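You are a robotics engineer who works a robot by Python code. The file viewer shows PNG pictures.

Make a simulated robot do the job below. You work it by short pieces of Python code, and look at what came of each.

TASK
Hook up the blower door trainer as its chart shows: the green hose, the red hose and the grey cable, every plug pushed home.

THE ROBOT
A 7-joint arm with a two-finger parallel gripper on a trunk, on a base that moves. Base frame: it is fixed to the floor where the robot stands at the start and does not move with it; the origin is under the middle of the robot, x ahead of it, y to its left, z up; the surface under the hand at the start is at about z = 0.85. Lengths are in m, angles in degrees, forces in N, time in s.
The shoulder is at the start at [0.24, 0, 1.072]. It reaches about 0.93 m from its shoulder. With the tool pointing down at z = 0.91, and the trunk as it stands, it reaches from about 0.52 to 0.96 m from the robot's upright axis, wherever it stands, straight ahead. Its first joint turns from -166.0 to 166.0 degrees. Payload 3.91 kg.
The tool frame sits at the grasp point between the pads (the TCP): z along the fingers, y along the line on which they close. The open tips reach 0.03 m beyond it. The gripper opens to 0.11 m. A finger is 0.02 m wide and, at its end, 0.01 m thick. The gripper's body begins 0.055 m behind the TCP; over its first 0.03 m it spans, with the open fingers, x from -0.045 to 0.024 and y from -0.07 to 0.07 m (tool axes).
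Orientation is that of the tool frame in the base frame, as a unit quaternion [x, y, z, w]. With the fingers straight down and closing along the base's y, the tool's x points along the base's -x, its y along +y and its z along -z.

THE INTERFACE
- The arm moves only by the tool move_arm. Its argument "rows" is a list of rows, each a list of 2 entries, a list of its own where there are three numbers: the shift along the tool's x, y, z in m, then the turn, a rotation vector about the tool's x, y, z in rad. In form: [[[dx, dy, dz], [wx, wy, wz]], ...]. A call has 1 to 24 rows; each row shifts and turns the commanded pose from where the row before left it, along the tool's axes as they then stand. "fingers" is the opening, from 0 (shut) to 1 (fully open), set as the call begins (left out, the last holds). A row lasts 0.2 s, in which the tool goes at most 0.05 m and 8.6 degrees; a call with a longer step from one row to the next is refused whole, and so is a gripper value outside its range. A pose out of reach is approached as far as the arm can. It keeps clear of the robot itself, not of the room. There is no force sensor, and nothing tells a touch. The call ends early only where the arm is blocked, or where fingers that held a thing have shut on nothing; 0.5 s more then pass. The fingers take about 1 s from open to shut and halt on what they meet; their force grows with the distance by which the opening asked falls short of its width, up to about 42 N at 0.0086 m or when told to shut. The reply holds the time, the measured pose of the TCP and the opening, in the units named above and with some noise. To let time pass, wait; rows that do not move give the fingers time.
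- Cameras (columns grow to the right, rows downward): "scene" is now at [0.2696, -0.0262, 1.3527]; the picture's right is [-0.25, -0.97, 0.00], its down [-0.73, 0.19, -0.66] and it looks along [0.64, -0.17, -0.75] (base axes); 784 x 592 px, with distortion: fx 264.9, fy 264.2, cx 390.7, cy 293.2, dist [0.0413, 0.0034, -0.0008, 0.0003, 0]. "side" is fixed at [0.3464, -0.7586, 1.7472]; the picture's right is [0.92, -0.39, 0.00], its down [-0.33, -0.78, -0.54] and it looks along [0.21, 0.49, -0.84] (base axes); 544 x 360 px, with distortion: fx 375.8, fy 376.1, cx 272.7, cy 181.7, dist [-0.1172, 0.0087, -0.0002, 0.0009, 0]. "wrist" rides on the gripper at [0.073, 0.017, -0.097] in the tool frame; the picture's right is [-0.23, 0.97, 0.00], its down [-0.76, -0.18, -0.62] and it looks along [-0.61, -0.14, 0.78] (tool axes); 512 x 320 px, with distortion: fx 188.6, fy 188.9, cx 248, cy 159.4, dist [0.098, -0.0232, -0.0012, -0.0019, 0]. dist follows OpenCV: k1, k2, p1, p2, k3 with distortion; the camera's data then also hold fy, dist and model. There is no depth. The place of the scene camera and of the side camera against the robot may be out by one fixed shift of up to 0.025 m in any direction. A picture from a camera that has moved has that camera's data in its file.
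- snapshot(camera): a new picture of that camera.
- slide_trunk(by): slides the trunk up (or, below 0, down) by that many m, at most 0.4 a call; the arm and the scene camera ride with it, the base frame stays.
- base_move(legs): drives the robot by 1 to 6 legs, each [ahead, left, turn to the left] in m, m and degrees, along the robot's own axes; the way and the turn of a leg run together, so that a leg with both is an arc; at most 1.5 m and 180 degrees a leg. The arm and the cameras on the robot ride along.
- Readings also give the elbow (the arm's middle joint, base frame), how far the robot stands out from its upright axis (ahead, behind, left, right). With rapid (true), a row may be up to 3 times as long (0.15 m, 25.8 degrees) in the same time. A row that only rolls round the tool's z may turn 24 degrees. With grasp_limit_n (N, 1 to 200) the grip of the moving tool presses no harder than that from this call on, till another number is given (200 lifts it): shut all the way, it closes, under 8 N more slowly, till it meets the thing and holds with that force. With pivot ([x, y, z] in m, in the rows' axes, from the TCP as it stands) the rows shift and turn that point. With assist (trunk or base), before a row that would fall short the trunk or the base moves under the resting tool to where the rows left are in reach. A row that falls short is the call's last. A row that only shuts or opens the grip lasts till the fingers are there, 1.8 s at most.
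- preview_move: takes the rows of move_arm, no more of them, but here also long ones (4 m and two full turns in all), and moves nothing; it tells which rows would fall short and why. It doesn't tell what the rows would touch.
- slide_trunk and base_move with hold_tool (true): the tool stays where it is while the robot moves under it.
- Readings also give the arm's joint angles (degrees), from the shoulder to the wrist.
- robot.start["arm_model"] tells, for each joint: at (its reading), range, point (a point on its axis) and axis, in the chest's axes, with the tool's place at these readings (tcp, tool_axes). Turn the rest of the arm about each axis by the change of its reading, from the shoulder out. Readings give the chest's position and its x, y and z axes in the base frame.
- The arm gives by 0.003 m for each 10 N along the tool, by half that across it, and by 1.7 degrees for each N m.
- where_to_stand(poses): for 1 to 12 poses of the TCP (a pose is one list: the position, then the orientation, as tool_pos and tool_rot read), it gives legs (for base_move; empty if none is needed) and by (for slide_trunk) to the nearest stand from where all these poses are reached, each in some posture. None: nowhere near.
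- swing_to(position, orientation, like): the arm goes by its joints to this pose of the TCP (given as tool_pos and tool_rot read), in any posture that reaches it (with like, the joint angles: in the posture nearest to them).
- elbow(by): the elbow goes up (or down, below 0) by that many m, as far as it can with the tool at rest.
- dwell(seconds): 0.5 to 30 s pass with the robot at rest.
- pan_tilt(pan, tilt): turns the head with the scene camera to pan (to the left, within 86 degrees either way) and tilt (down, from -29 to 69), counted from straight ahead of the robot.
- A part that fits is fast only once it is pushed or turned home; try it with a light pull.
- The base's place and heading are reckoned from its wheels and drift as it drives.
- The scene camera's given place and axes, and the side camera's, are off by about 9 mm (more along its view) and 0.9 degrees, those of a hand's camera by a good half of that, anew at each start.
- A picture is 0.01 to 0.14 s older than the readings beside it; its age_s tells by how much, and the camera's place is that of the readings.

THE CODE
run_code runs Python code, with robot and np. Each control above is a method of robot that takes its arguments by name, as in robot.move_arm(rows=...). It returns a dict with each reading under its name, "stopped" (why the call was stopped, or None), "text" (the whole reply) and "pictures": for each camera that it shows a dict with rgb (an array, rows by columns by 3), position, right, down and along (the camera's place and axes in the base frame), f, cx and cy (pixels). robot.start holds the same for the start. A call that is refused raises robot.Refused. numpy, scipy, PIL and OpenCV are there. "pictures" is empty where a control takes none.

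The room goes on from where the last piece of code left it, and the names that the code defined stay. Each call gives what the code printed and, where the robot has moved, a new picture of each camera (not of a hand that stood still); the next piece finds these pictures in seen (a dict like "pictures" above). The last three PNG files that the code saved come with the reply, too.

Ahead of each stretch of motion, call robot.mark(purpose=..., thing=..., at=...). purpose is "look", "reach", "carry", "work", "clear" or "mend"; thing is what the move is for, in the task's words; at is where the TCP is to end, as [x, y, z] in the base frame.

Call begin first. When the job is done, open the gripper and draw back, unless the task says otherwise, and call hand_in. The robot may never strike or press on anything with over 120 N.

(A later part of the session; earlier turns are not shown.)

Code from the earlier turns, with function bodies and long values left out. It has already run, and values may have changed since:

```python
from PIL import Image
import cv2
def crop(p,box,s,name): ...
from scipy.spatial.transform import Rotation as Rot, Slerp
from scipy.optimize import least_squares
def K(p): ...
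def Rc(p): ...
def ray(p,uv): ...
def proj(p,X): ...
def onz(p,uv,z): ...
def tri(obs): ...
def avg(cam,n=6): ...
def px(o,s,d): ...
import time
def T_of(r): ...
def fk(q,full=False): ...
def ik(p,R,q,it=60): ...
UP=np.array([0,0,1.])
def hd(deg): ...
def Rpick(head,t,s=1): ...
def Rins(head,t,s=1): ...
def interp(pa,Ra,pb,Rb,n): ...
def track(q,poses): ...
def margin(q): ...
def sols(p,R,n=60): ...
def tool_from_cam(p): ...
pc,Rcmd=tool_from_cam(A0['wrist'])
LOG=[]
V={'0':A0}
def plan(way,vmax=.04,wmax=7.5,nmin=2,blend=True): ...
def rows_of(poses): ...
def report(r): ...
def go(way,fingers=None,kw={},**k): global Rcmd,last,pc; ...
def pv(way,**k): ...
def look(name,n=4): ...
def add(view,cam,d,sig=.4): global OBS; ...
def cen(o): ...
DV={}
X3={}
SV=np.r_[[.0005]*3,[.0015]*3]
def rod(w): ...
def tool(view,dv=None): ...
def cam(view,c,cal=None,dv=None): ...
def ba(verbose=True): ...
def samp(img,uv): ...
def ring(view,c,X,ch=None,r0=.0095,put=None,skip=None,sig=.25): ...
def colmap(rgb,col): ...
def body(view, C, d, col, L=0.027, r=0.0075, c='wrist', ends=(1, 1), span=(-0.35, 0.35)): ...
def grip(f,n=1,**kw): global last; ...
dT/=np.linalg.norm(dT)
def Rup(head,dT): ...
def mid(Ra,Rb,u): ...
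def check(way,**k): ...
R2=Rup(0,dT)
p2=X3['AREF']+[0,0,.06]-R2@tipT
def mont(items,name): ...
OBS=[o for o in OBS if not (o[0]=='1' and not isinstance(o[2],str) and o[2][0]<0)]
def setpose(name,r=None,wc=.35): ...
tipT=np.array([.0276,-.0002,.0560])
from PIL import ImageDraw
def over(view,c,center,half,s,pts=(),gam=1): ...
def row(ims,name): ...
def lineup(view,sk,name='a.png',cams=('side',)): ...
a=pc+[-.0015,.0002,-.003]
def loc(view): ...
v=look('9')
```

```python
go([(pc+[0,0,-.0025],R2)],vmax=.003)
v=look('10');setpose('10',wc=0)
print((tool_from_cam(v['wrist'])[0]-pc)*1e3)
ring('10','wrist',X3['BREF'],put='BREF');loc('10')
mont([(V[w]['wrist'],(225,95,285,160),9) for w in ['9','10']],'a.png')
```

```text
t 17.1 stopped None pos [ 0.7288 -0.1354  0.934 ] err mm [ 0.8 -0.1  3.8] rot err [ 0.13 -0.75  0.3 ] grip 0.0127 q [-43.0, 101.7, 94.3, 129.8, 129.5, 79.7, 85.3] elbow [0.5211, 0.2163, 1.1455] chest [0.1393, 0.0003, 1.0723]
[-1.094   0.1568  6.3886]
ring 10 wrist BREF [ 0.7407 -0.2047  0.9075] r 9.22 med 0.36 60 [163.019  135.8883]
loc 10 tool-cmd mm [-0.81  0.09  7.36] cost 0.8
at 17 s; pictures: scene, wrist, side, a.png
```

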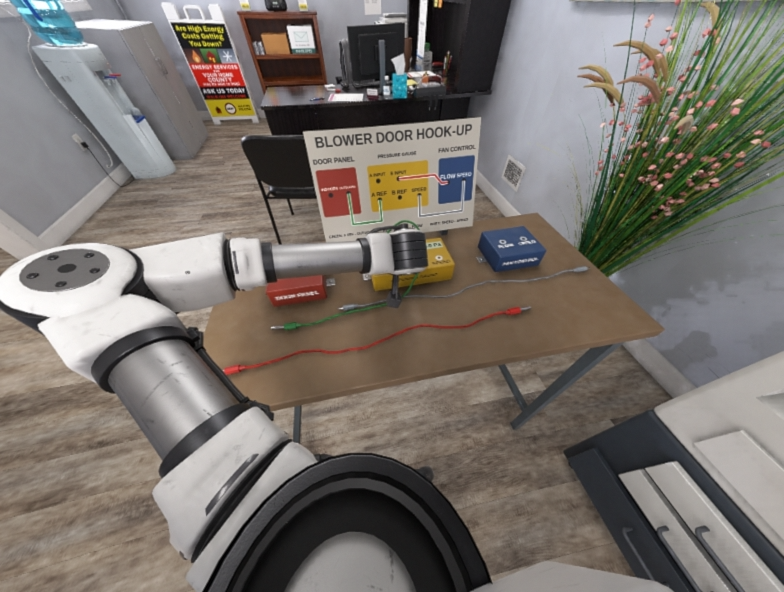

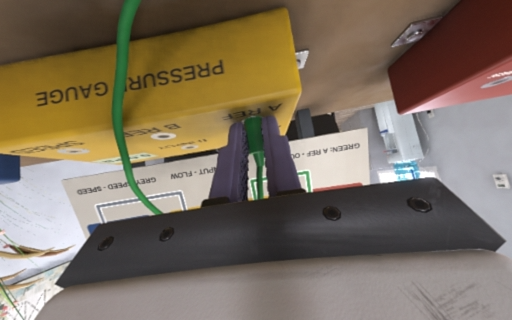

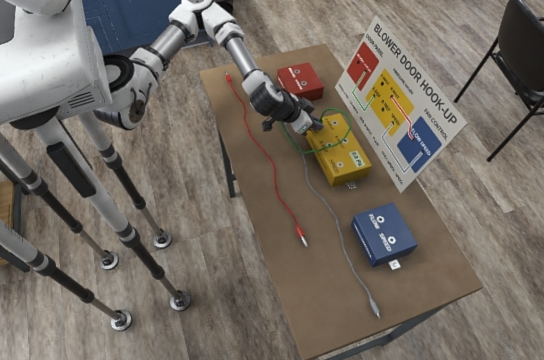

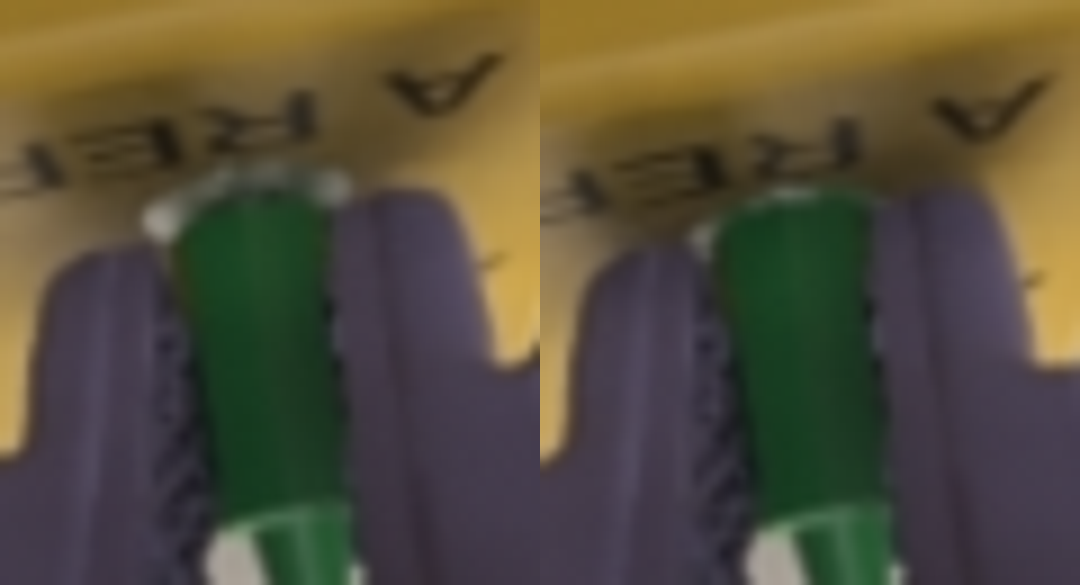

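```python
go([(pc+[0,0,-.002],R2)],vmax=.003)
v=look('11');setpose('11',wc=0)
ring('11','wrist',X3['BREF'],put='BREF');loc('11')
print('cmd tip depth',(pc+Rcmd@tipT-X3['AREF'])*1e3)
def shift(a,b,box):
    f=lambda w:cv2.GaussianBlur(V[w]['wrist']['rgb'][box[1]:box[3],box[0]:box[2]].mean(2).astype(np.float32),(0,0),.8)
    return cv2.findTransformECC(f(a),f(b),np.eye(2,3,dtype=np.float32),cv2.MOTION_TRANSLATION,(3,200,1e-6),None,1)[1][:,2]
for a,b in [('8','9'),('9','10'),('10','11')]:print(a,b,shift(a,b,(140,50,235,90)))
mont([(V[w]['wrist'],(225,95,285,160),9) for w in ['10','11']],'a.png')
```

```text
t 17.8 stopped None pos [ 0.7285 -0.1354  0.9338] err mm [ 0.5 -0.1  5.6] rot err [ 0.17 -1.    0.19] grip 0.0127 q [-43.0, 101.7, 94.5, 129.9, 130.0, 79.6, 85.1] elbow [0.5211, 0.2163, 1.1455] chest [0.139, 0.0003, 1.0724]
ring 11 wrist BREF [ 0.7419 -0.2059  0.9075] r 9.12 med 0.42 60 [163.4486 136.2502]
loc 11 tool-cmd mm [-0.18 -0.67  8.58] cost 0.3
cmd tip depth [ -0.7698  -0.0575 -38.5813]
8 9 [0.5594 3.5218]
9 10 [0.4861 3.1263]
10 11 [0.0335 0.39  ]
at 18 s; pictures: scene, wrist, side, a.png
```

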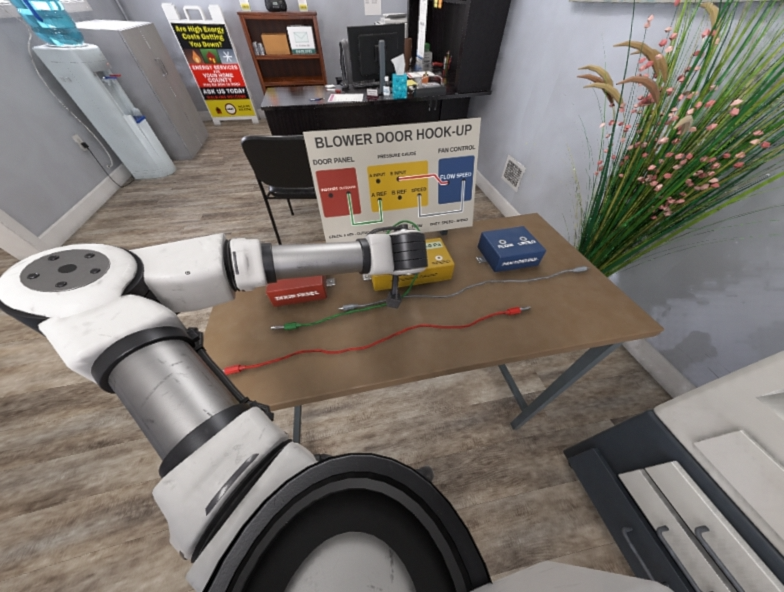

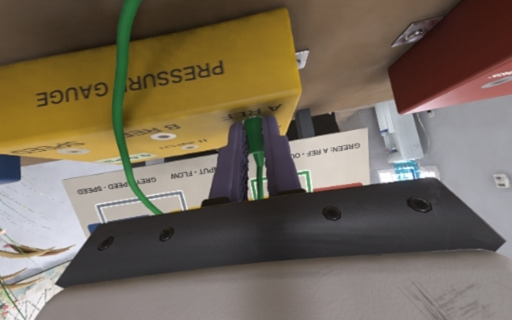

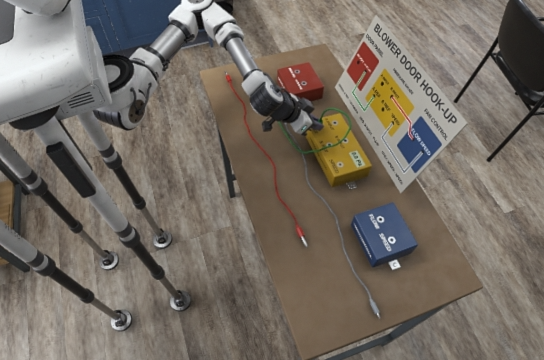

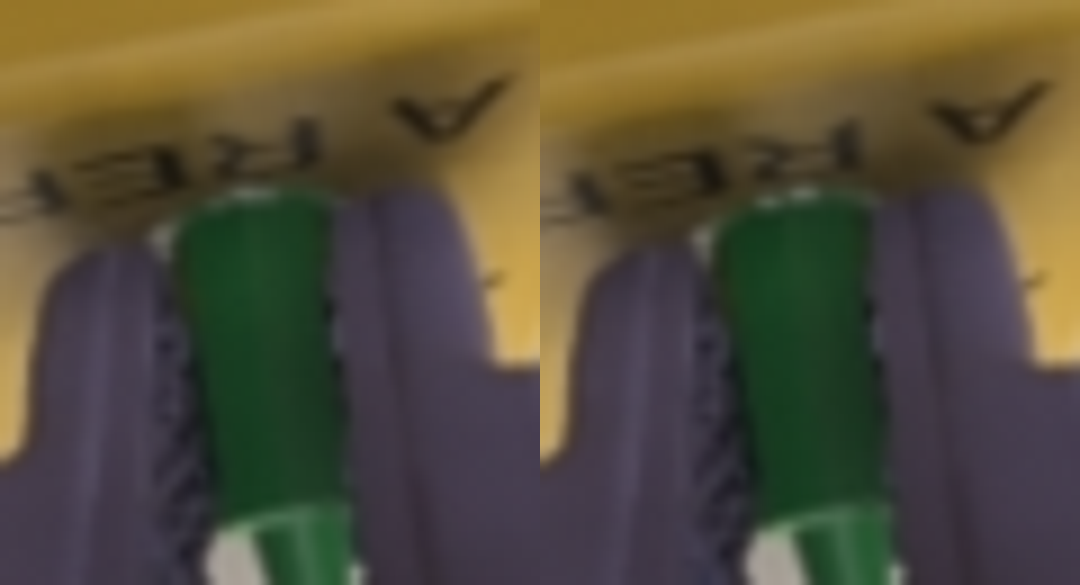

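```python
robot.mark(purpose='work',thing='light pull on green hose plug in A REF',at=(pc+[0,0,.0093]).tolist())
go([(pc+[0,0,.0093],R2)],vmax=.006)
v=look('12');setpose('12',wc=0)
ring('12','wrist',X3['BREF'],put='BREF');loc('12')
print(shift('11','12',(140,50,235,90)),(tool_from_cam(v['wrist'])[0]-pc)*1e3)
mont([(V[w]['wrist'],(225,95,285,160),9) for w in ['11','12']],'a.png')
mont([(v['side'],(240,70,370,170),6),(v['scene'],(260,270,360,350),7)],'b.png')
```

```text
t 18.8 stopped None pos [ 0.7293 -0.1355  0.9343] err mm [ 1.3 -0.2 -3.2] rot err [ 0.21 -0.08  0.09] grip 0.0127 q [-43.1, 102.0, 93.9, 129.6, 128.4, 79.5, 85.7] elbow [0.5213, 0.2162, 1.1429] chest [0.1409, -0.001, 1.0719]
ring 12 wrist BREF [ 0.738  -0.2035  0.9075] r 9.05 med 0.28 60 [162.8108 136.0787]
loc 12 tool-cmd mm [ 0.33 -0.01 -0.12] cost 2.8
[ 0.0371 -0.6216] [-0.3805 -0.1585 -1.8719]
at 19 s; pictures: scene, wrist, side, a.png, b.png
```

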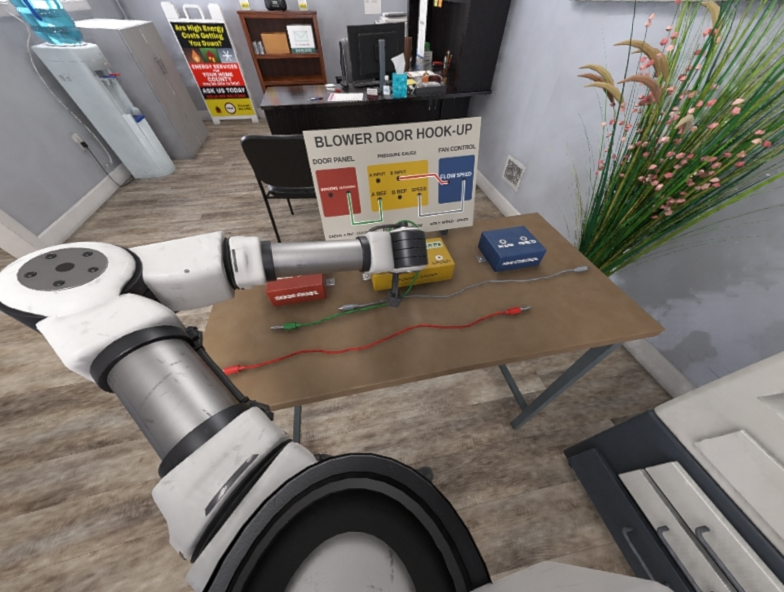

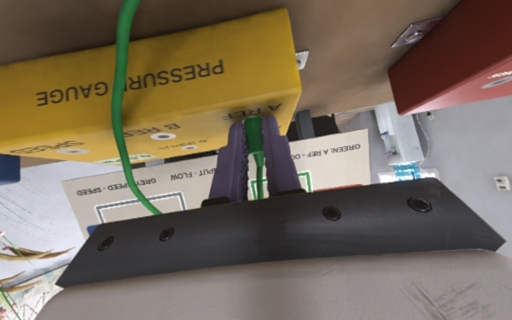

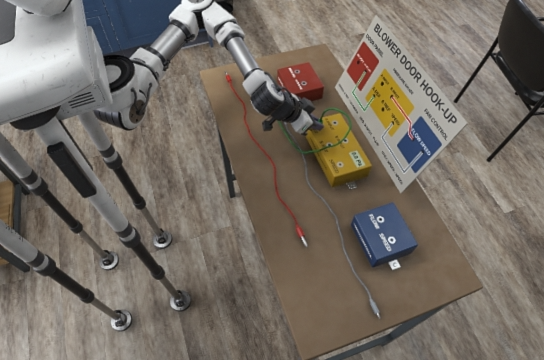

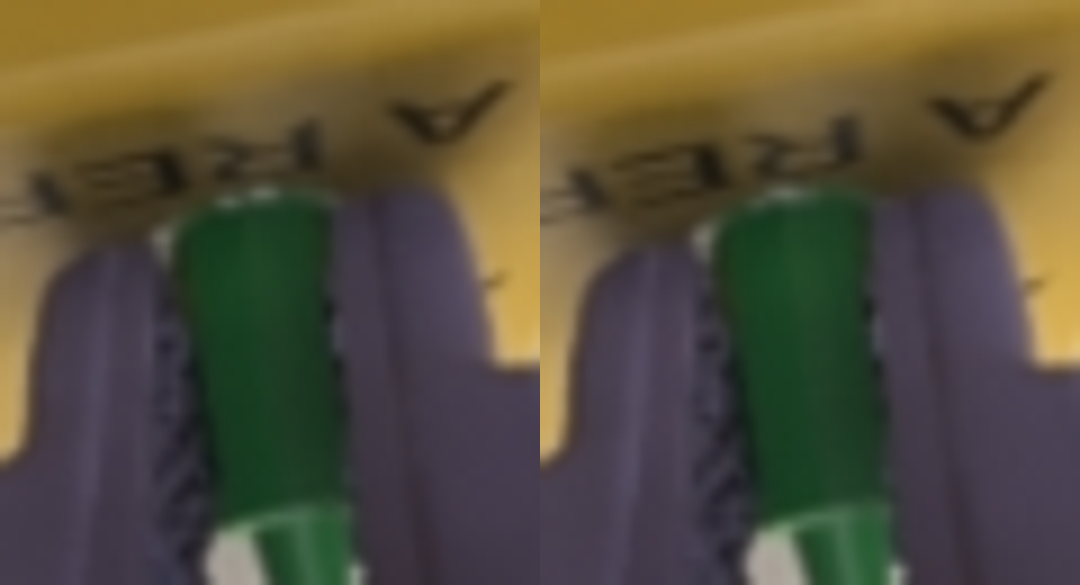

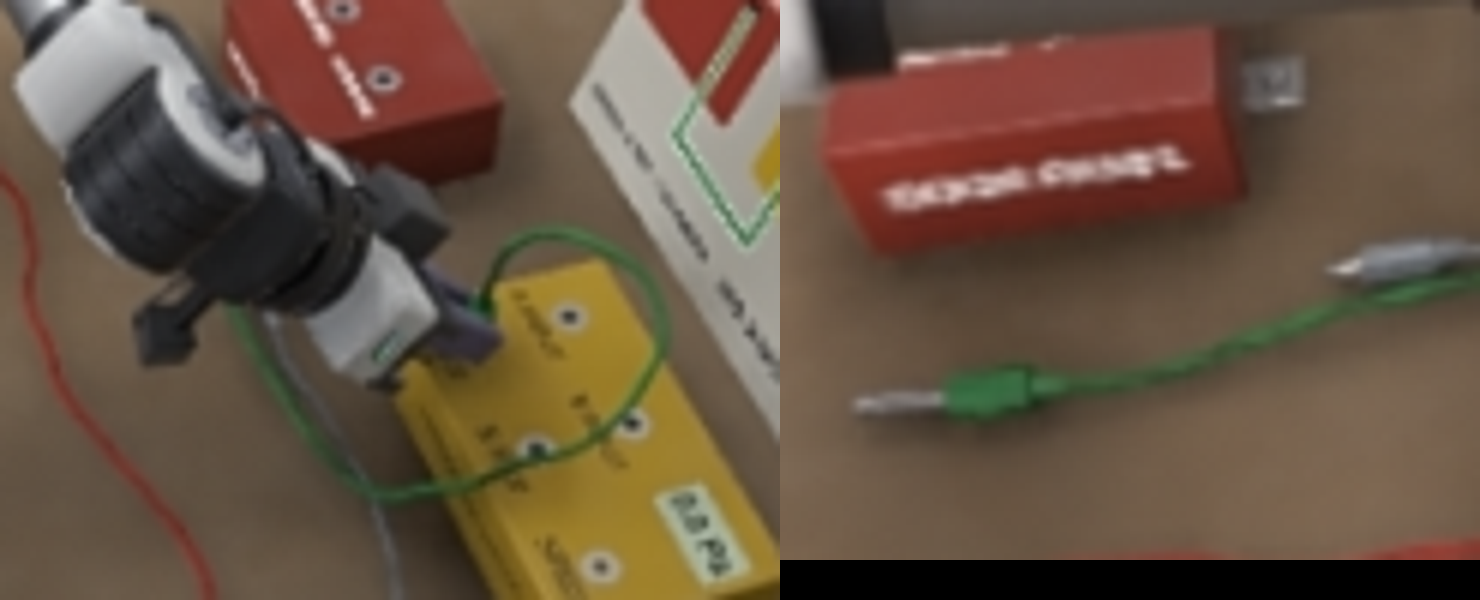

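```python
OBS=[o for o in OBS if o[0] not in('8','9','10','11','12')]
o=px((260,270),7,dict(t=(853-780,406),c=(990-780,392)))
c=cam('12','scene');a=onz(c,o['c'],.86);b=onz(c,o['t'],.859);h=np.degrees(np.arctan2(*(b-a)[1::-1]));print(a,b,h)
o=px((260,270),7,dict(t=(1328-780,270),c=(1396-780,261)));print(onz(c,o['c'],.858),onz(c,o['t'],.858),X3['yLc'])
R=Rpick(h,33,-1);G=a+hd(h)*.002;G[2]=.8574
p=G-.03*R[:,2]+.06*UP
way=[(pc-.07*Rcmd[:,2],Rcmd),([.655,-.07,1.02],mid(Rcmd,R,.3)),(p+[0,-.025,.045],mid(Rcmd,R,.92)),(p,R)]
check(way)
print(robot.preview_move(rows=rows_of(plan(way)))['text'])
```

```text
[0.659  0.1068 0.86  ] [0.6658 0.1491 0.859 ] 80.8658960404184
[ 0.68   -0.0276  0.858 ] [ 0.6822 -0.0045  0.858 ] [ 0.6789 -0.0291  0.8598]
0 [ 0.737 -0.135  0.889] [-44. 103.  92. 131. 127.  81.  85.] 0.0
3 [ 0.687 -0.107  0.941] [-47. 107.  82. 137. 115.  91.  77.] 0.0
6 [ 0.669 -0.043  0.955] [-51. 109.  79. 136. 105. 101.  64.] 0.0
9 [0.664 0.019 0.94 ] [-54. 108.  81. 131. 101. 107.  52.] 0.0
12 [0.659 0.079 0.913] [-58. 105.  86. 125.  97. 111.  41.] 0.0
end 14 [-60. 102.  90. 124.  99. 110.  38.] 5.595603161007182e-07
every row is in reach
at 19 s; pictures: scene, wrist, side
```

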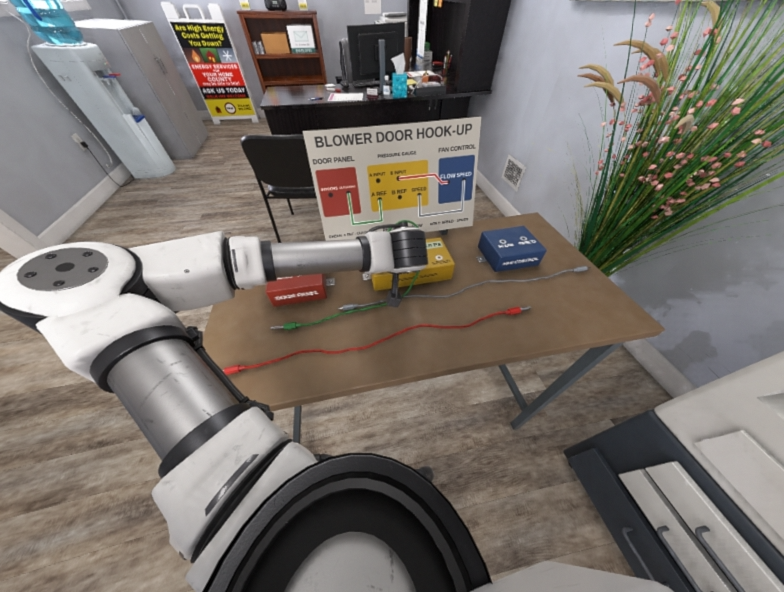

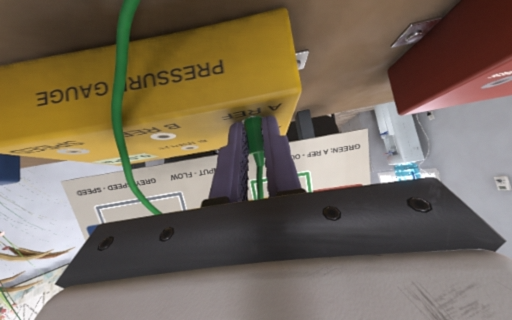

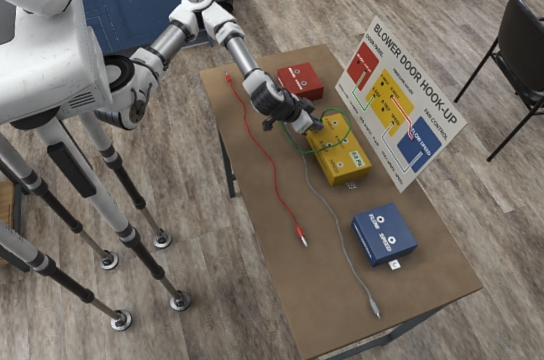

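```python
def ok(poses):
    t=robot.preview_move(rows=rows_of([(np.array(p,float),R) for p,R in poses]))['text'];print(t);return 'every row is in reach' in t
Rn=Rins(0,33,-1);pn=X3['DR']+[0,0,.01]-.03*Rn[:,2]
if ok(way+[(G-.03*R[:,2],R),(G+[0,0,.2],mid(R,Rn,.4)),(pn+[0,0,.1],Rn),(pn,Rn)]):
    robot.mark(purpose='clear',thing='green hose plug in A REF',at=pc.tolist())
    grip(.3)
    robot.mark(purpose='reach',thing='green hose, left plug',at=(G-.03*R[:,2]).tolist())
    go(way)
    v=look('13');setpose('13')
    crop(v['wrist'],(60,0,360,170),5,'a.png')
```

```text
every row is in reach
t 19.6 stopped None pos [ 0.7285 -0.1355  0.9381] err mm [ 0.5 -0.2  0.6] rot err [0.17 0.13 0.19] grip 0.0331 q [-43.1, 102.1, 93.6, 129.4, 128.0, 79.5, 86.0] elbow [0.5216, 0.2147, 1.1456] chest [0.1406, -0.0009, 1.0723]
t 23.1 stopped None pos [0.6571 0.0939 0.9421] err mm [ 0.4  1.3 -0.5] rot err [ 0.02 -0.24 -0.07] grip 0.0331 q [-60.0, 109.4, 93.6, 124.0, 95.6, 102.8, 37.2] elbow [0.4409, 0.2774, 1.1868] chest [0.1405, -0.001, 1.0717]
at 23 s; pictures: scene, wrist, side, a.png
```

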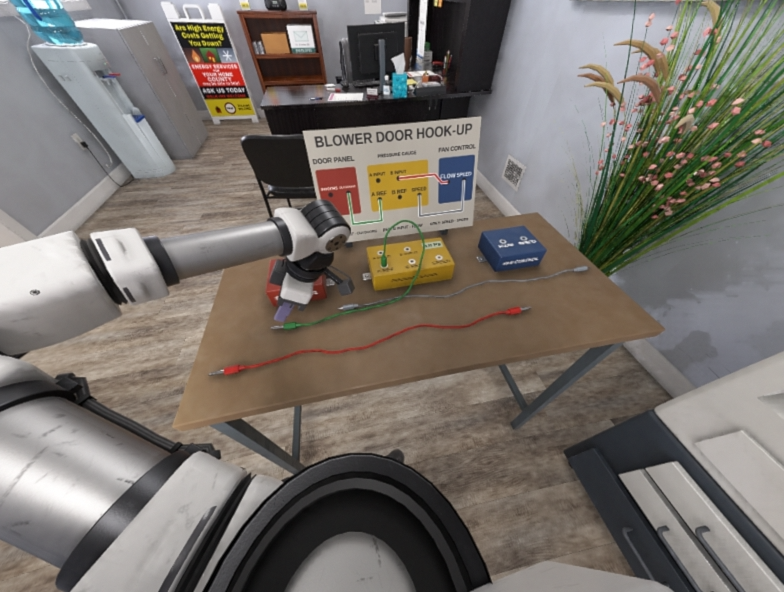

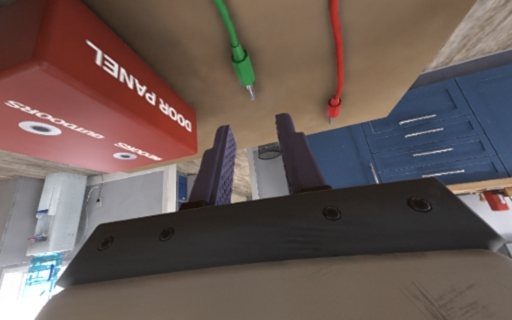

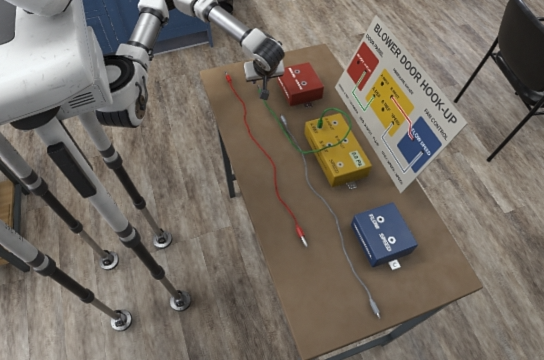

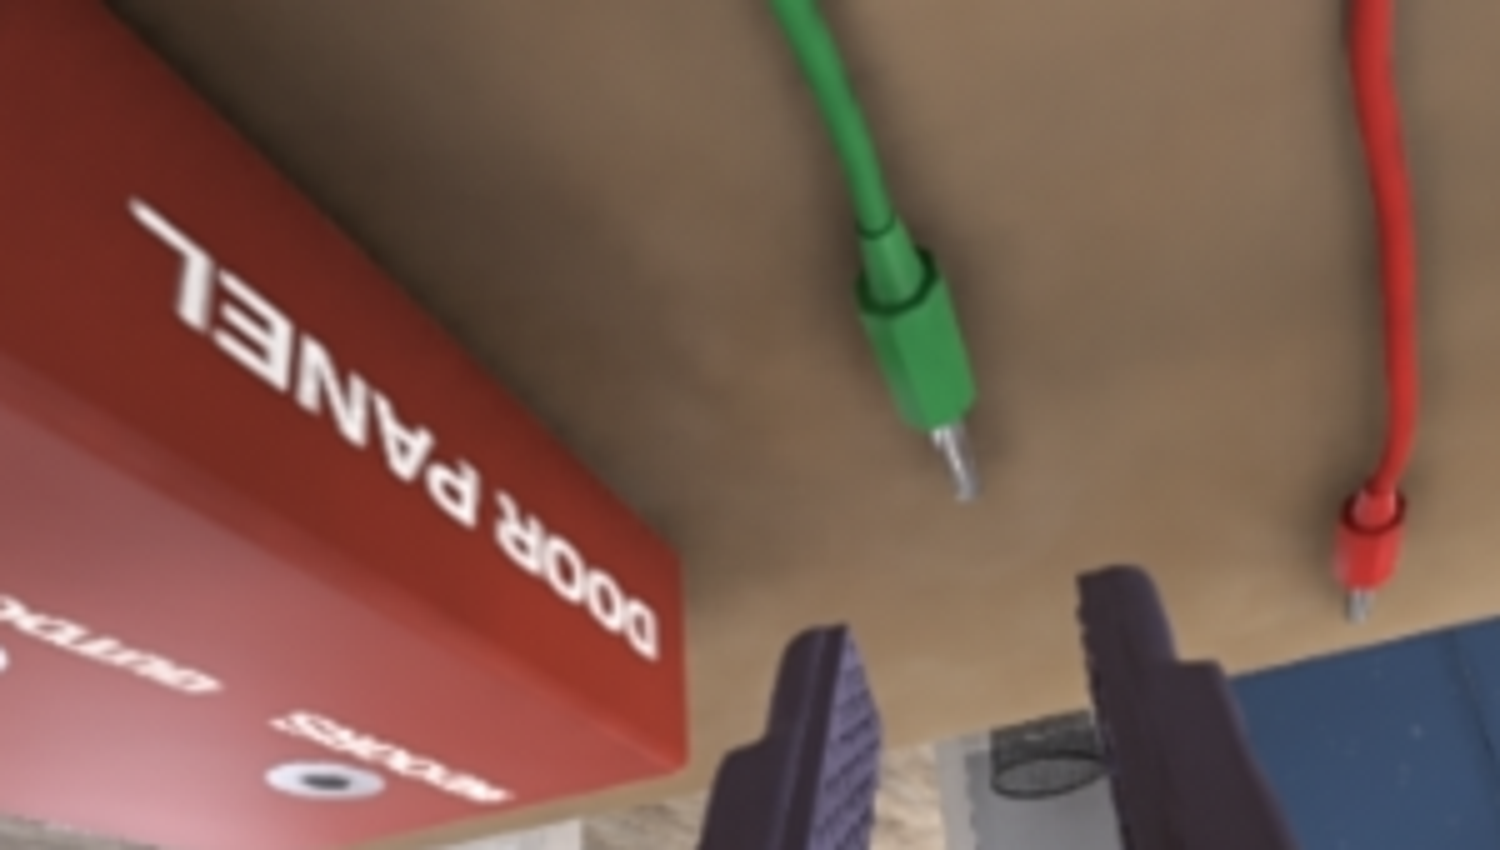

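```python
for k in ['DR','DL']:ring('13','wrist',X3[k],put=k,sig=.35)
o=px((60,0),5,dict(gL2b=(897,279),gL2r=(874,217),gL2t=(966,495),rLt=(1358,618),rLc=(1369,540)));add('13','wrist',o,.5)
add('12','scene',px((260,270),7,dict(gL2t=(853-780,406),gL2b=(1030-780,387))),.5)
ba(['DR','DL','AREF','gL2t','gL2b','rLt','rLc','gRc'])
c=cam('13','wrist')
for k in o:print(k,onz(c,o[k],.8595))
def plugpts(B,d,L=.025,r=.007,P=.0295,rp=.003):
    n=np.cross(d,[.1,.2,1]);n/=np.linalg.norm(n);m=np.cross(d,n);a=np.radians(np.arange(0,360,20))[:,None];cir=np.cos(a)*n+np.sin(a)*m
    return [(B+r*cir,'yellow'),(B+L*d+r*cir,'cyan'),(B+(L+P)*d+.7*rp*cir[::3],'magenta')]
B=onz(c,o['gL2b'],.8595);d=onz(c,o['gL2t'],.859)-B;print(np.linalg.norm(d),np.degrees(np.arctan2(d[1],d[0])));d/=np.linalg.norm(d)
row([over('13','wrist',B+.015*d,(30,40),9,plugpts(B,d)),over('13','scene',B+.02*d,(25,20),18,plugpts(B,d))],'a.png')
```

```text
ring 13 wrist DR [0.7837 0.05   0.9081] r 8.99 med 0.1 60 [ 40.443  128.2766]
ring 13 wrist DL [0.7877 0.1089 0.9081] r 9.15 med 0.21 60 [124.8687 155.8175]
cost 44.5 n 175
wrist [-0.2 -4.3  1.2] [-0.2  -0.42 -0.58] [ 0.0006 -0.5664 -0.458 ] sd [0.5 0.5 0.7]
scene [-3.7 -2.8  4.6] [ 0.32 -0.27  0.48] [-0.0004 -0.1403  0.0573] sd [2.  1.5 2.1]
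side [-8.1 -0.8 -0.4] [ 0.32  0.03 -0.08] [-0.0007 -0.0265  0.0318] sd [4.  3.7 4.3]
DL [0.7894 0.1104 0.907 ] [1.4 1.  0.9]
DR [0.7854 0.0508 0.907 ] [1.4 0.8 0.9]
AREF [ 0.7487 -0.1354  0.907 ] [0.8 0.3 0.6]
gRc [ 0.5855 -0.5495  0.8597] [0.4 0.6 1.2]
rLc [0.5832 0.2215 0.8564] [0.7 1.2 1.2]
rLt [0.5843 0.2599 0.8587] [0.8 1.3 1.3]
gL2b [0.6593 0.0953 0.8581] [0.8 1.4 1.7]
gL2t [0.6665 0.1499 0.8585] [0.9 1.5 1.4]
  big ('0', 'scene', 'yRc') [ 1.1 -0.2]
gL2b [0.6589 0.094  0.8595]
gL2r [0.6579 0.0833 0.8595]
gL2t [0.6662 0.1486 0.8595]
rLt [0.5846 0.2587 0.8595]
rLc [0.5843 0.2155 0.8595]
0.05572849274155161 82.25513969883929
wrist box (np.int64(214), np.int64(30), np.int64(274), np.int64(110)) scale 9
scene box (np.int64(262), np.int64(305), np.int64(312), np.int64(345)) scale 18
at 23 s; pictures: a.png
```

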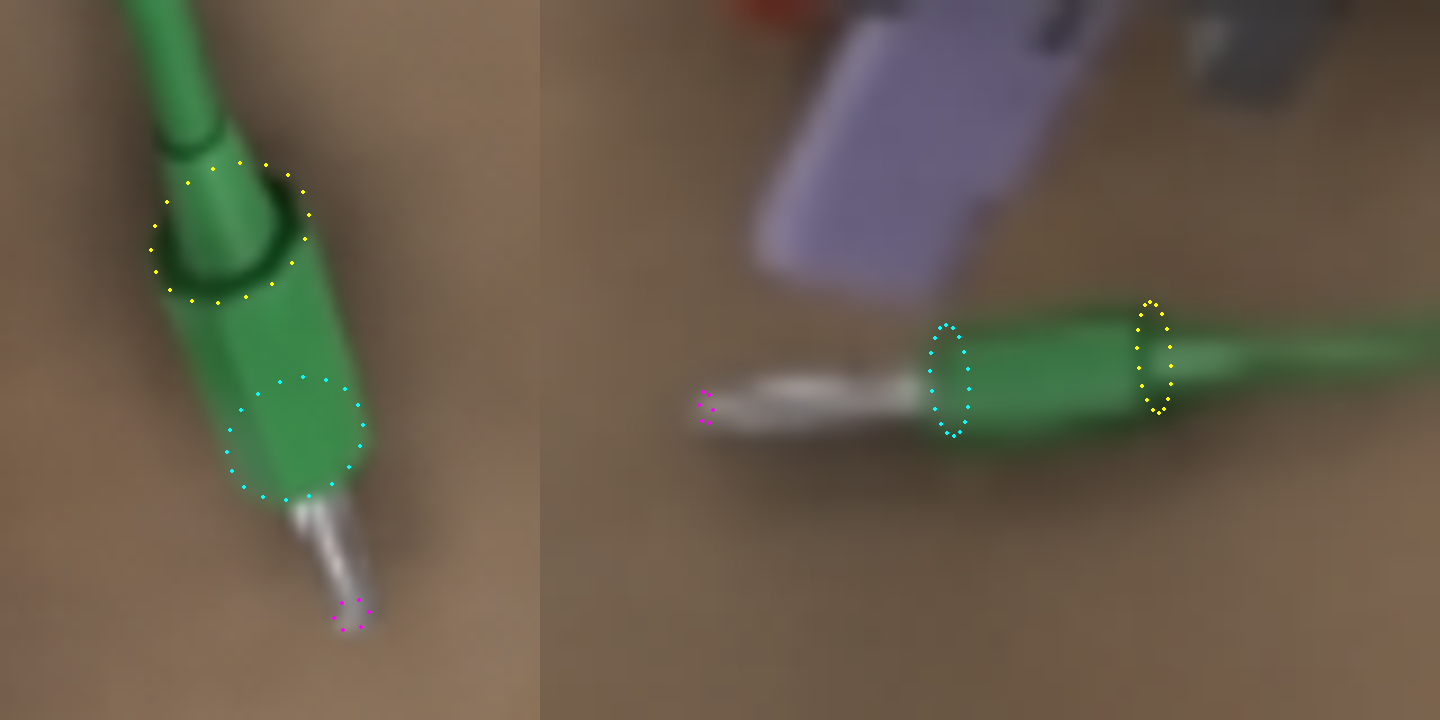

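```python
h=82.4;R=Rpick(h,33,-1);G=np.array([.659,.0948,0])+hd(h)*.015;G[2]=.857
go([(G-.03*R[:,2],R)],vmax=.025)
v=look('14');setpose('14');print((tool_from_cam(v['wrist'])[0]-pc)*1e3)
grip(0)
v=look('15');setpose('15');print((tool_from_cam(v['wrist'])[0]-pc)*1e3)
B=np.array([.659,.0948,.8587]);d=hd(h)
row([over(w,'wrist',B+.015*d,(30,35),11,plugpts(B,d)) for w in('14','15')],'a.png')
crop(v['scene'],(260,200,460,350),6,'b.png')
crop(v['side'],(240,70,380,180),8,'c.png')
```

```text
t 24.4 stopped None pos [0.6602 0.092  0.881 ] err mm [ 1.4 -1.5 -1.2] rot err [ 0.09 -0.09 -0.12] grip 0.0331 q [-57.0, 105.2, 101.5, 123.1, 101.5, 100.0, 33.0] elbow [0.4593, 0.2732, 1.1593] chest [0.1406, -0.0009, 1.0716]
[-1.0475  0.3365  1.2854]
t 25.1 stopped None pos [0.6601 0.092  0.881 ] err mm [ 1.3 -1.5 -1.2] rot err [ 0.03 -0.14 -0.22] grip 0.0127 q [-57.0, 105.2, 101.6, 123.1, 101.5, 100.0, 33.0] elbow [0.4593, 0.2732, 1.1593] chest [0.1405, -0.0009, 1.0717]
[-1.0362  0.2272  1.2693]
wrist box (np.int64(224), np.int64(97), np.int64(284), np.int64(167)) scale 11
wrist box (np.int64(224), np.int64(97), np.int64(284), np.int64(167)) scale 11
at 25 s; pictures: scene, wrist, side, a.png, b.png, c.png
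```

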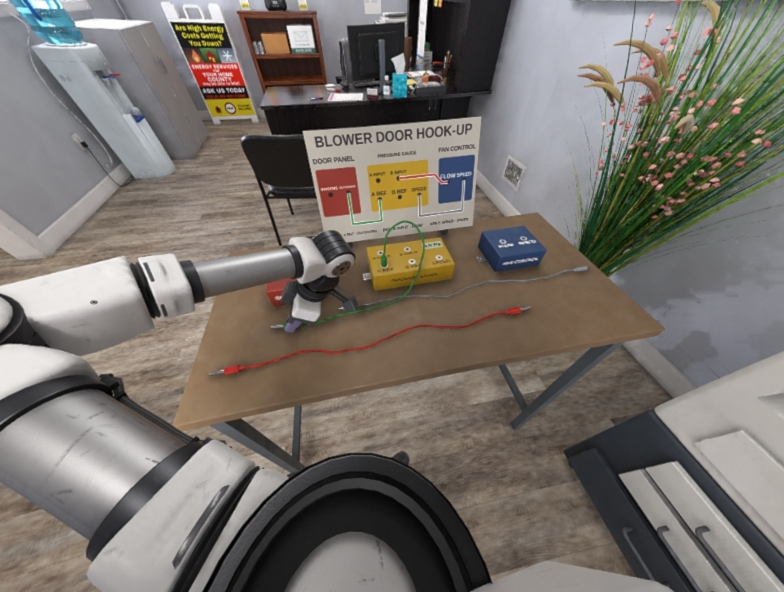

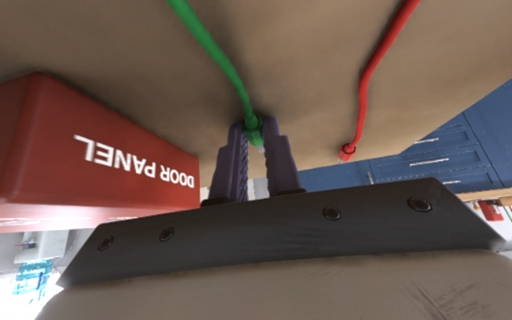

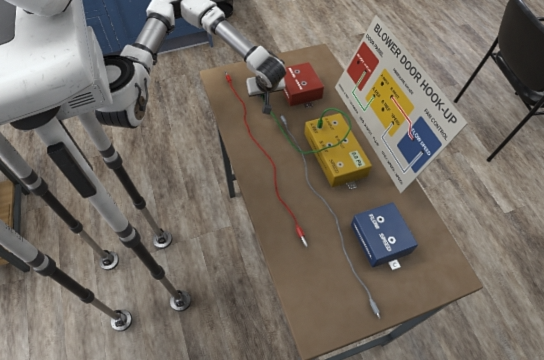

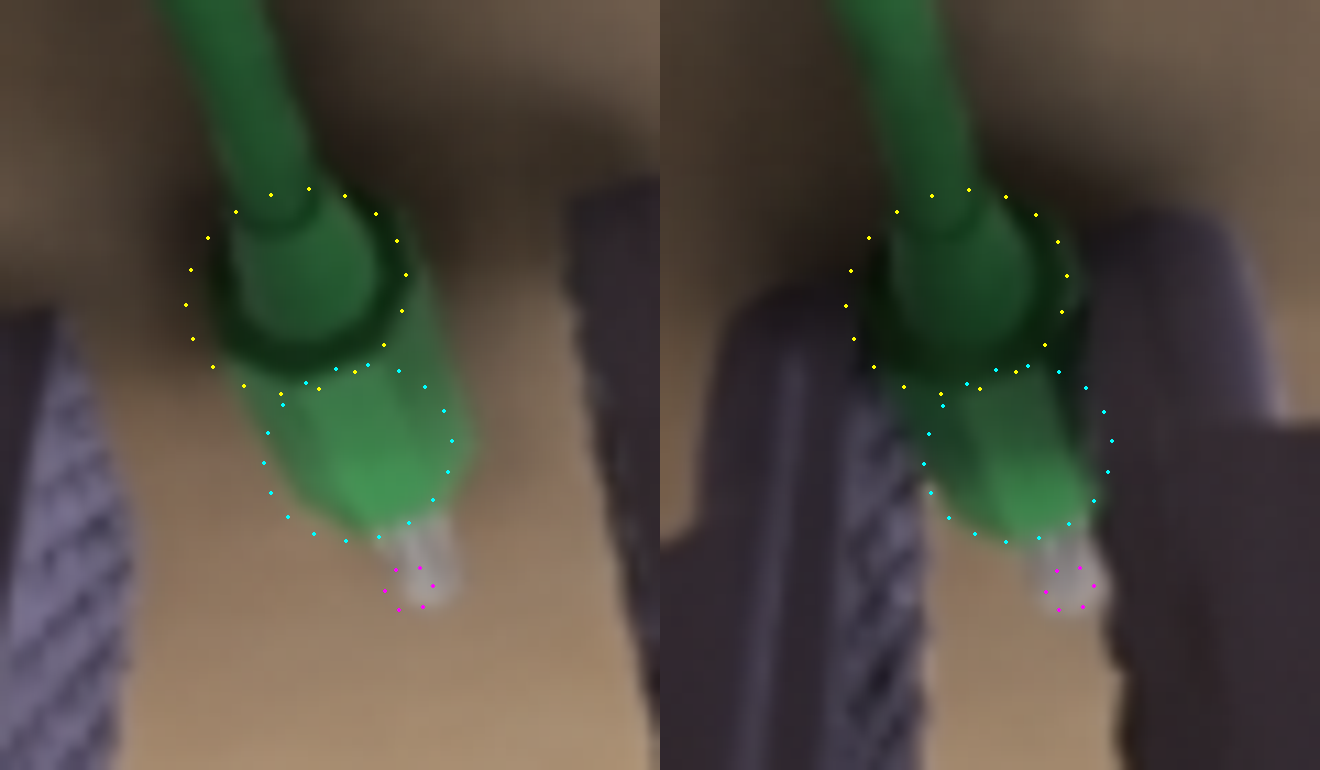

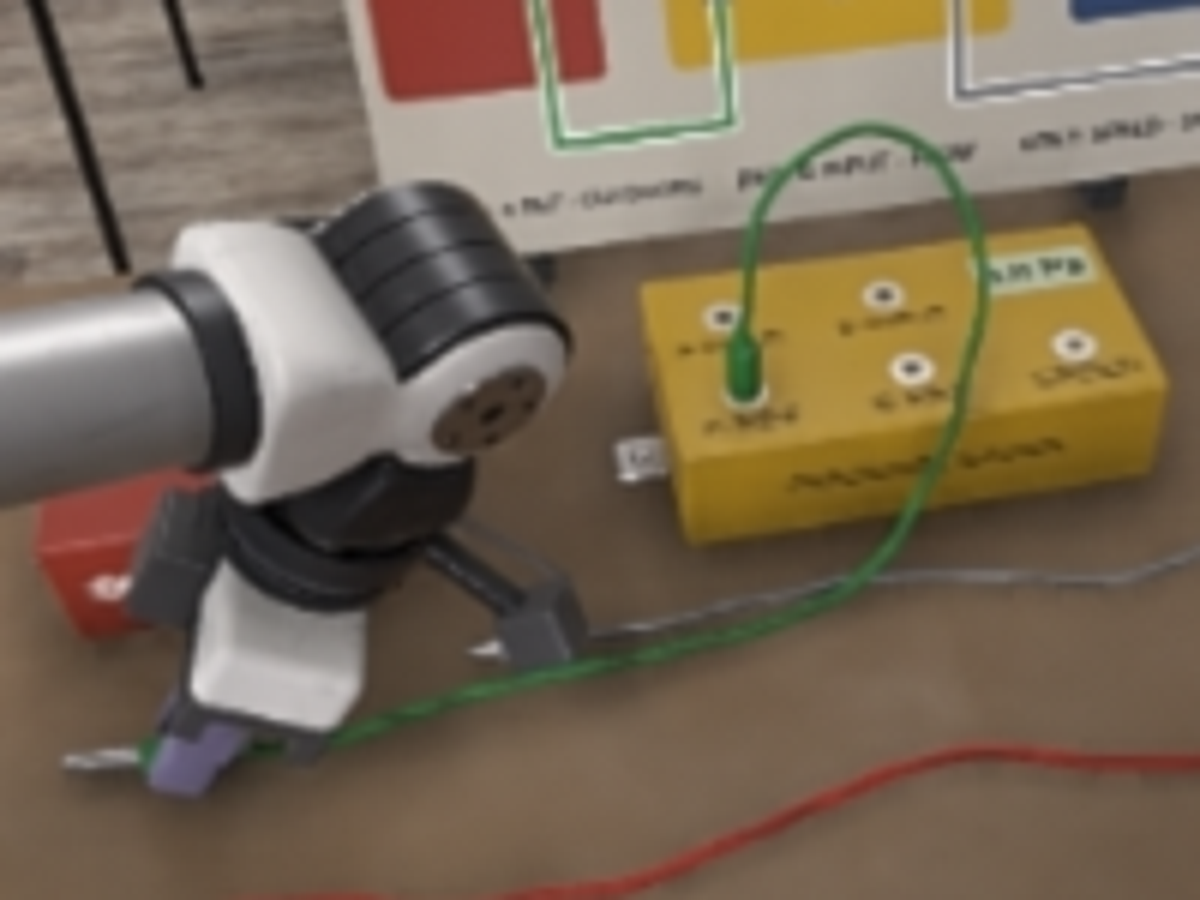

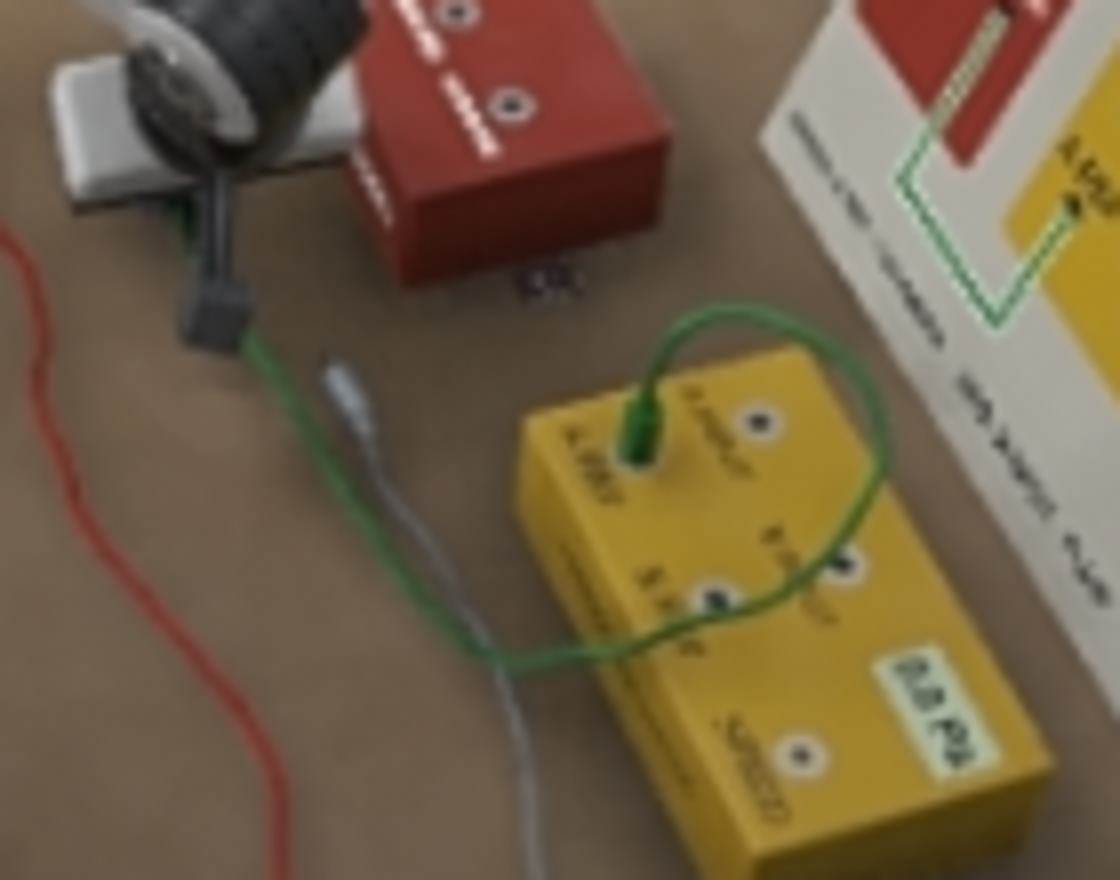

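```python
cs=cam('15','side');cc=cam('15','scene')
YB=np.array([onz(cs,u,.906) for u in px((240,70),8,dict(a=(525,420),b=(805,347),c=(1050,768),d=(752,858))).values()])
BB=np.array([onz(cs,u,.906) for u in px((290,180),7,dict(a=(450,250),b=(722,155),c=(895,455),d=(605,560))).values()])
RB=np.array([onz(cs,u,.906) for u in px((265,30),9,dict(a=(112,358),b=(398,290),c=(530,503),d=(238,585))).values()])
print(YB,BB,RB)
so=px((320,0),6,dict(bl=(90,523),br=(484,1160),tr=(886,738),tl=(335,90)));sc=dict(bl=(326,244),br=(472.3,225.6),tr=(481,116.5),tl=(303,130.5))
CH={k:tri([(cs,so[k]),(cc,np.array(sc[k]))])[0] for k in so};print(CH)
def mkbox(Q):
    ex=(Q[1]-Q[0]+Q[2]-Q[3])/2;ey=(Q[0]-Q[3]+Q[1]-Q[2])/2;a=np.degrees(np.arctan2(ey[1],ey[0]))-90
    return np.r_[Q.mean(0)[:2],.85],np.array([hd(a),hd(a+90),UP]).T,np.array([np.linalg.norm(ex)/2,np.linalg.norm(ey)/2,.0565])
BOX=[mkbox(Q) for Q in(YB,BB,RB)]
ey=CH['bl']-CH['br']+CH['tl']-CH['tr'];ez=CH['tl']-CH['bl']+CH['tr']-CH['br'];hy,hz=np.linalg.norm(ey)/4,np.linalg.norm(ez)/4
ey/=np.linalg.norm(ey);ex=np.cross(ey,ez);ex/=np.linalg.norm(ex)
BOX.append((np.mean(list(CH.values()),0)+.03*ex,np.array([ex,ey,np.cross(ex,ey)]).T,np.array([.03,hy,hz])))
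BOX.append((np.array([.72,-.2,.752]),np.eye(3),np.array([.4,.7,.1])))
def sdf(P,b):
    Q=(P-b[0])@b[1];q=np.abs(Q)-b[2];o=np.maximum(q,0);n=np.linalg.norm(o,axis=1);m=q.max(1)
    g=np.where((m>0)[:,None],o/np.maximum(n,1e-12)[:,None],q==m[:,None])*np.sign(Q)
    return n+np.minimum(m,0),g@b[1].T
def cr(a,b): return np.stack([a[...,1]*b[...,2]-a[...,2]*b[...,1],a[...,2]*b[...,0]-a[...,0]*b[...,2],a[...,0]*b[...,1]-a[...,1]*b[...,0]],-1)
class Rod:
    # nodes 0,1 and -2,-1 lie in the plugs; a held end is (exit point, direction out of the plug, a normal)
    def __init__(s,X,Lg,gj=.8,mu=.6,kw=1):
        s.X=X.copy();s.l=np.linalg.norm(np.diff(X,axis=0),axis=1).mean();s.B=Lg**3;s.C=gj*s.B;s.mu=mu;s.tw=0;s.ends=[None,None];s.extra=[]
    def transport(s,t,u):
        for i in range(len(t)-1):
            a,b=t[i],t[i+1];u=u-(a+b)*((u@b)/(1+a@b))
        return u
    def twist(s,t):
        u=s.transport(t,s.ends[0][2]);m=s.ends[1][2];a=np.arctan2(cr(u,m)@t[-1],u@m)-s.off
        return s.tw+(a-s.tw+np.pi)%(2*np.pi)-np.pi
    def E(s,X,X0,Nf,H=False):
        n=len(X);e=np.diff(X,axis=0);le=np.linalg.norm(e,axis=1);t=e/le[:,None];ks=3e3;kc=300;kb=s.B/s.l**3;kv=.02
        D=s.D;c=D@X;E=.5*ks*((le-s.l)**2).sum()+.5*kb*(c**2).sum()+s.m@X[:,2]
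        g=kb*D.T@c;f=ks*(le-s.l)[:,None]*t;tw=0
        if s.ends[0] and s.ends[1]:
            tw=s.twist(t);L=s.l*(n-2);E+=.5*s.C*tw**2/L;k=2*cr(t[:-1],t[1:])/(1+(t[:-1]*t[1:]).sum(1))[:,None]*(s.C*tw/L/2/s.l)
            f[:-1]+=k;f[1:]+=k
        g[1:]+=f;g[:-1]-=f;g[:,2]+=s.m;N=np.zeros(n);Hd=np.zeros((n,3,3))
        for b in BOX+s.extra:
            d,nn=sdf(X,b);p=np.maximum(.004-d,0);E+=.5*kc*(p**2).sum();g-=kc*p[:,None]*nn;N+=kc*p
            if H:Hd+=kc*(d<.0041)[:,None,None]*nn[:,:,None]*nn[:,None,:]
        dx=X-X0;r=np.sqrt((dx**2).sum(1)+1e-8);E+=s.mu*Nf@r+.5*kv*(dx**2).sum();w=s.mu*Nf/r+kv;g+=w[:,None]*dx
        if not H:return E
        Hd+=w[:,None,None]*np.eye(3);M=(kb*s.DD).reshape(n,3,n,3).copy();i=np.arange(n);M[i,:,i,:]+=Hd
        T=ks*t[:,:,None]*t[:,None,:]+(ks*np.maximum(le-s.l,0)/le)[:,None,None]*np.eye(3);i=i[:-1]
        M[i,:,i,:]+=T;M[i+1,:,i+1,:]+=T;M[i,:,i+1,:]-=T;M[i+1,:,i,:]-=T
        return E,g,M.reshape(3*n,3*n),N,tw
    def step(s,it=25):
        n=len(s.X)
        if not hasattr(s,'D'):
            s.D=np.diff(np.eye(n),2,axis=0);s.DD=np.kron(s.D.T@s.D,np.eye(3));s.m=np.full(n,s.l);s.m[[0,1,-2,-1]]*=4;s.N=s.m.copy()
        X0=s.X.copy();X=s.X.copy();free=np.ones(n,bool)
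        for e,(i,j) in zip(s.ends,[(0,1),(-1,-2)]):
            if e:X[j]=e[0];X[i]=e[0]-s.l*e[1];free[[i,j]]=False
        if s.ends[0] and s.ends[1] and not hasattr(s,'off'):
            e=np.diff(X,axis=0);t0=s.tw;s.off=0;s.off=s.twist(e/np.linalg.norm(e,axis=1)[:,None])-t0
        fr=np.repeat(free,3)
        for k in range(it):
            E,g,M,N,s.tw=s.E(X,X0,s.N,True);dx=np.zeros(3*n);dx[fr]=-np.linalg.solve(M[fr][:,fr],g.ravel()[fr]);dx=dx.reshape(n,3)
            a=min(1,.004/np.abs(dx).max())
            while a>.01 and s.E(X+a*dx,X0,s.N)>E+1e-6:a*=.4
            X=X+a*dx
            if k>5:s.N=.7*s.N+.3*N
            if np.abs(dx).max()<5e-5:break
        s.X=X
def resamp(P,n):
    P=np.array(P);c=np.r_[0,np.cumsum(np.linalg.norm(np.diff(P,axis=0),axis=1))];u=np.linspace(0,c[-1],n);print('len',c[-1])
    return np.array([np.interp(u,c,P[:,k]) for k in range(3)]).T
c0=cam('0','side')
def lay(pts): return resamp([onz(c0,px((200,40),4,{0:u})[0],.856) for u in pts],38)
XG=lay([(219,248),(230,280),(276,348),(292,400),(301,490),(325,532),(360,558),(402,612),(413,660),(424,760),(470,830),(505,895),(531,958)])
XR=lay([(116,155),(124,182),(170,245),(182,285),(180,318),(205,385),(280,470),(300,510),(303,590),(318,635),(378,710),(402,768)])
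XY=lay([(335,320),(345,350),(405,440),(423,500),(428,560),(450,598),(490,635),(540,705),(560,780),(575,845),(615,930),(670,1005),(695,1062)])
def held(p,R,tipT,dT): return (p+R@(tipT-.067*dT),-R@dT,R[:,1])
def dense(poses,ds=.008,da=3):
    out=[]
    for (a,A),(b,Bm) in zip(poses[:-1],poses[1:]):
        a,b=np.array(a,float),np.array(b,float)
        out+=interp(a,A,b,Bm,int(max(np.linalg.norm(a-b)/ds,np.degrees(Rot.from_matrix(A.T@Bm).magnitude())/da))+1)
    return out
def run(rod,end,poses,tipT,dT,settle=6):
    for p,R in dense(poses):rod.ends[end]=held(p,R,tipT,dT);rod.step()
    for i in range(settle):rod.step()
    return rod
def draw(view,curves,name):
    ims=[]
    for c,box,s in [('scene',(220,150,560,380),2.5),('side',(220,40,420,290),2.3)]:
        p=cam(view,c);im=Image.fromarray(p['rgb']).crop(box);im=im.resize((int(im.width*s),int(im.height*s)),Image.BICUBIC);dr=ImageDraw.Draw(im)
        for X,col in zip(curves,['cyan','magenta','white','orange','blue','black']):dr.line([tuple(u) for u in (proj(p,X)-box[:2]+.5)*s],fill=col,width=1)
        ims.append(im)
    row(ims,name)
Ra=LOG[2][1];pa=LOG[2][0]
hist=[(pa,Ra),(pa+[0,.01,.06],mid(Ra,R2,.08)),([.555,-.33,1.01],mid(Ra,R2,.65)),([.61,-.18,1.03],mid(Ra,R2,.9)),(p2,R2),(p2-[0,0,.089],R2)]
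tip1,d1=tipT.copy(),dT.copy()
t0=time.time();rods=[run(Rod(XG,Lg),1,hist,tip1,d1) for Lg in(.06,.08,.1)];print(time.time()-t0)
draw('13',[r.X for r in rods],'a.png')
```

```text
[[ 0.7184 -0.1035  0.906 ]
 [ 0.8332 -0.1106  0.906 ]
 [ 0.8182 -0.3163  0.906 ]
 [ 0.7051 -0.3095  0.906 ]] [[ 0.6985 -0.4332  0.906 ]
 [ 0.8124 -0.4384  0.906 ]
 [ 0.8044 -0.5662  0.906 ]
 [ 0.6896 -0.5585  0.906 ]] [[0.7329 0.1449 0.906 ]
 [0.8482 0.1394 0.906 ]
 [0.841  0.0163 0.906 ]
 [0.7269 0.018  0.906 ]]
{'bl': array([ 0.8702, -0.0046,  0.9084]), 'br': array([ 0.8449, -0.4239,  0.9065]), 'tr': array([ 0.9366, -0.4293,  1.1508]), 'tl': array([ 0.9592, -0.0109,  1.1518])}
len 0.6438771401927101
len 0.6353491799936125
len 0.6270096206448937
2.0526275634765625
at 25 s; pictures: a.png
```

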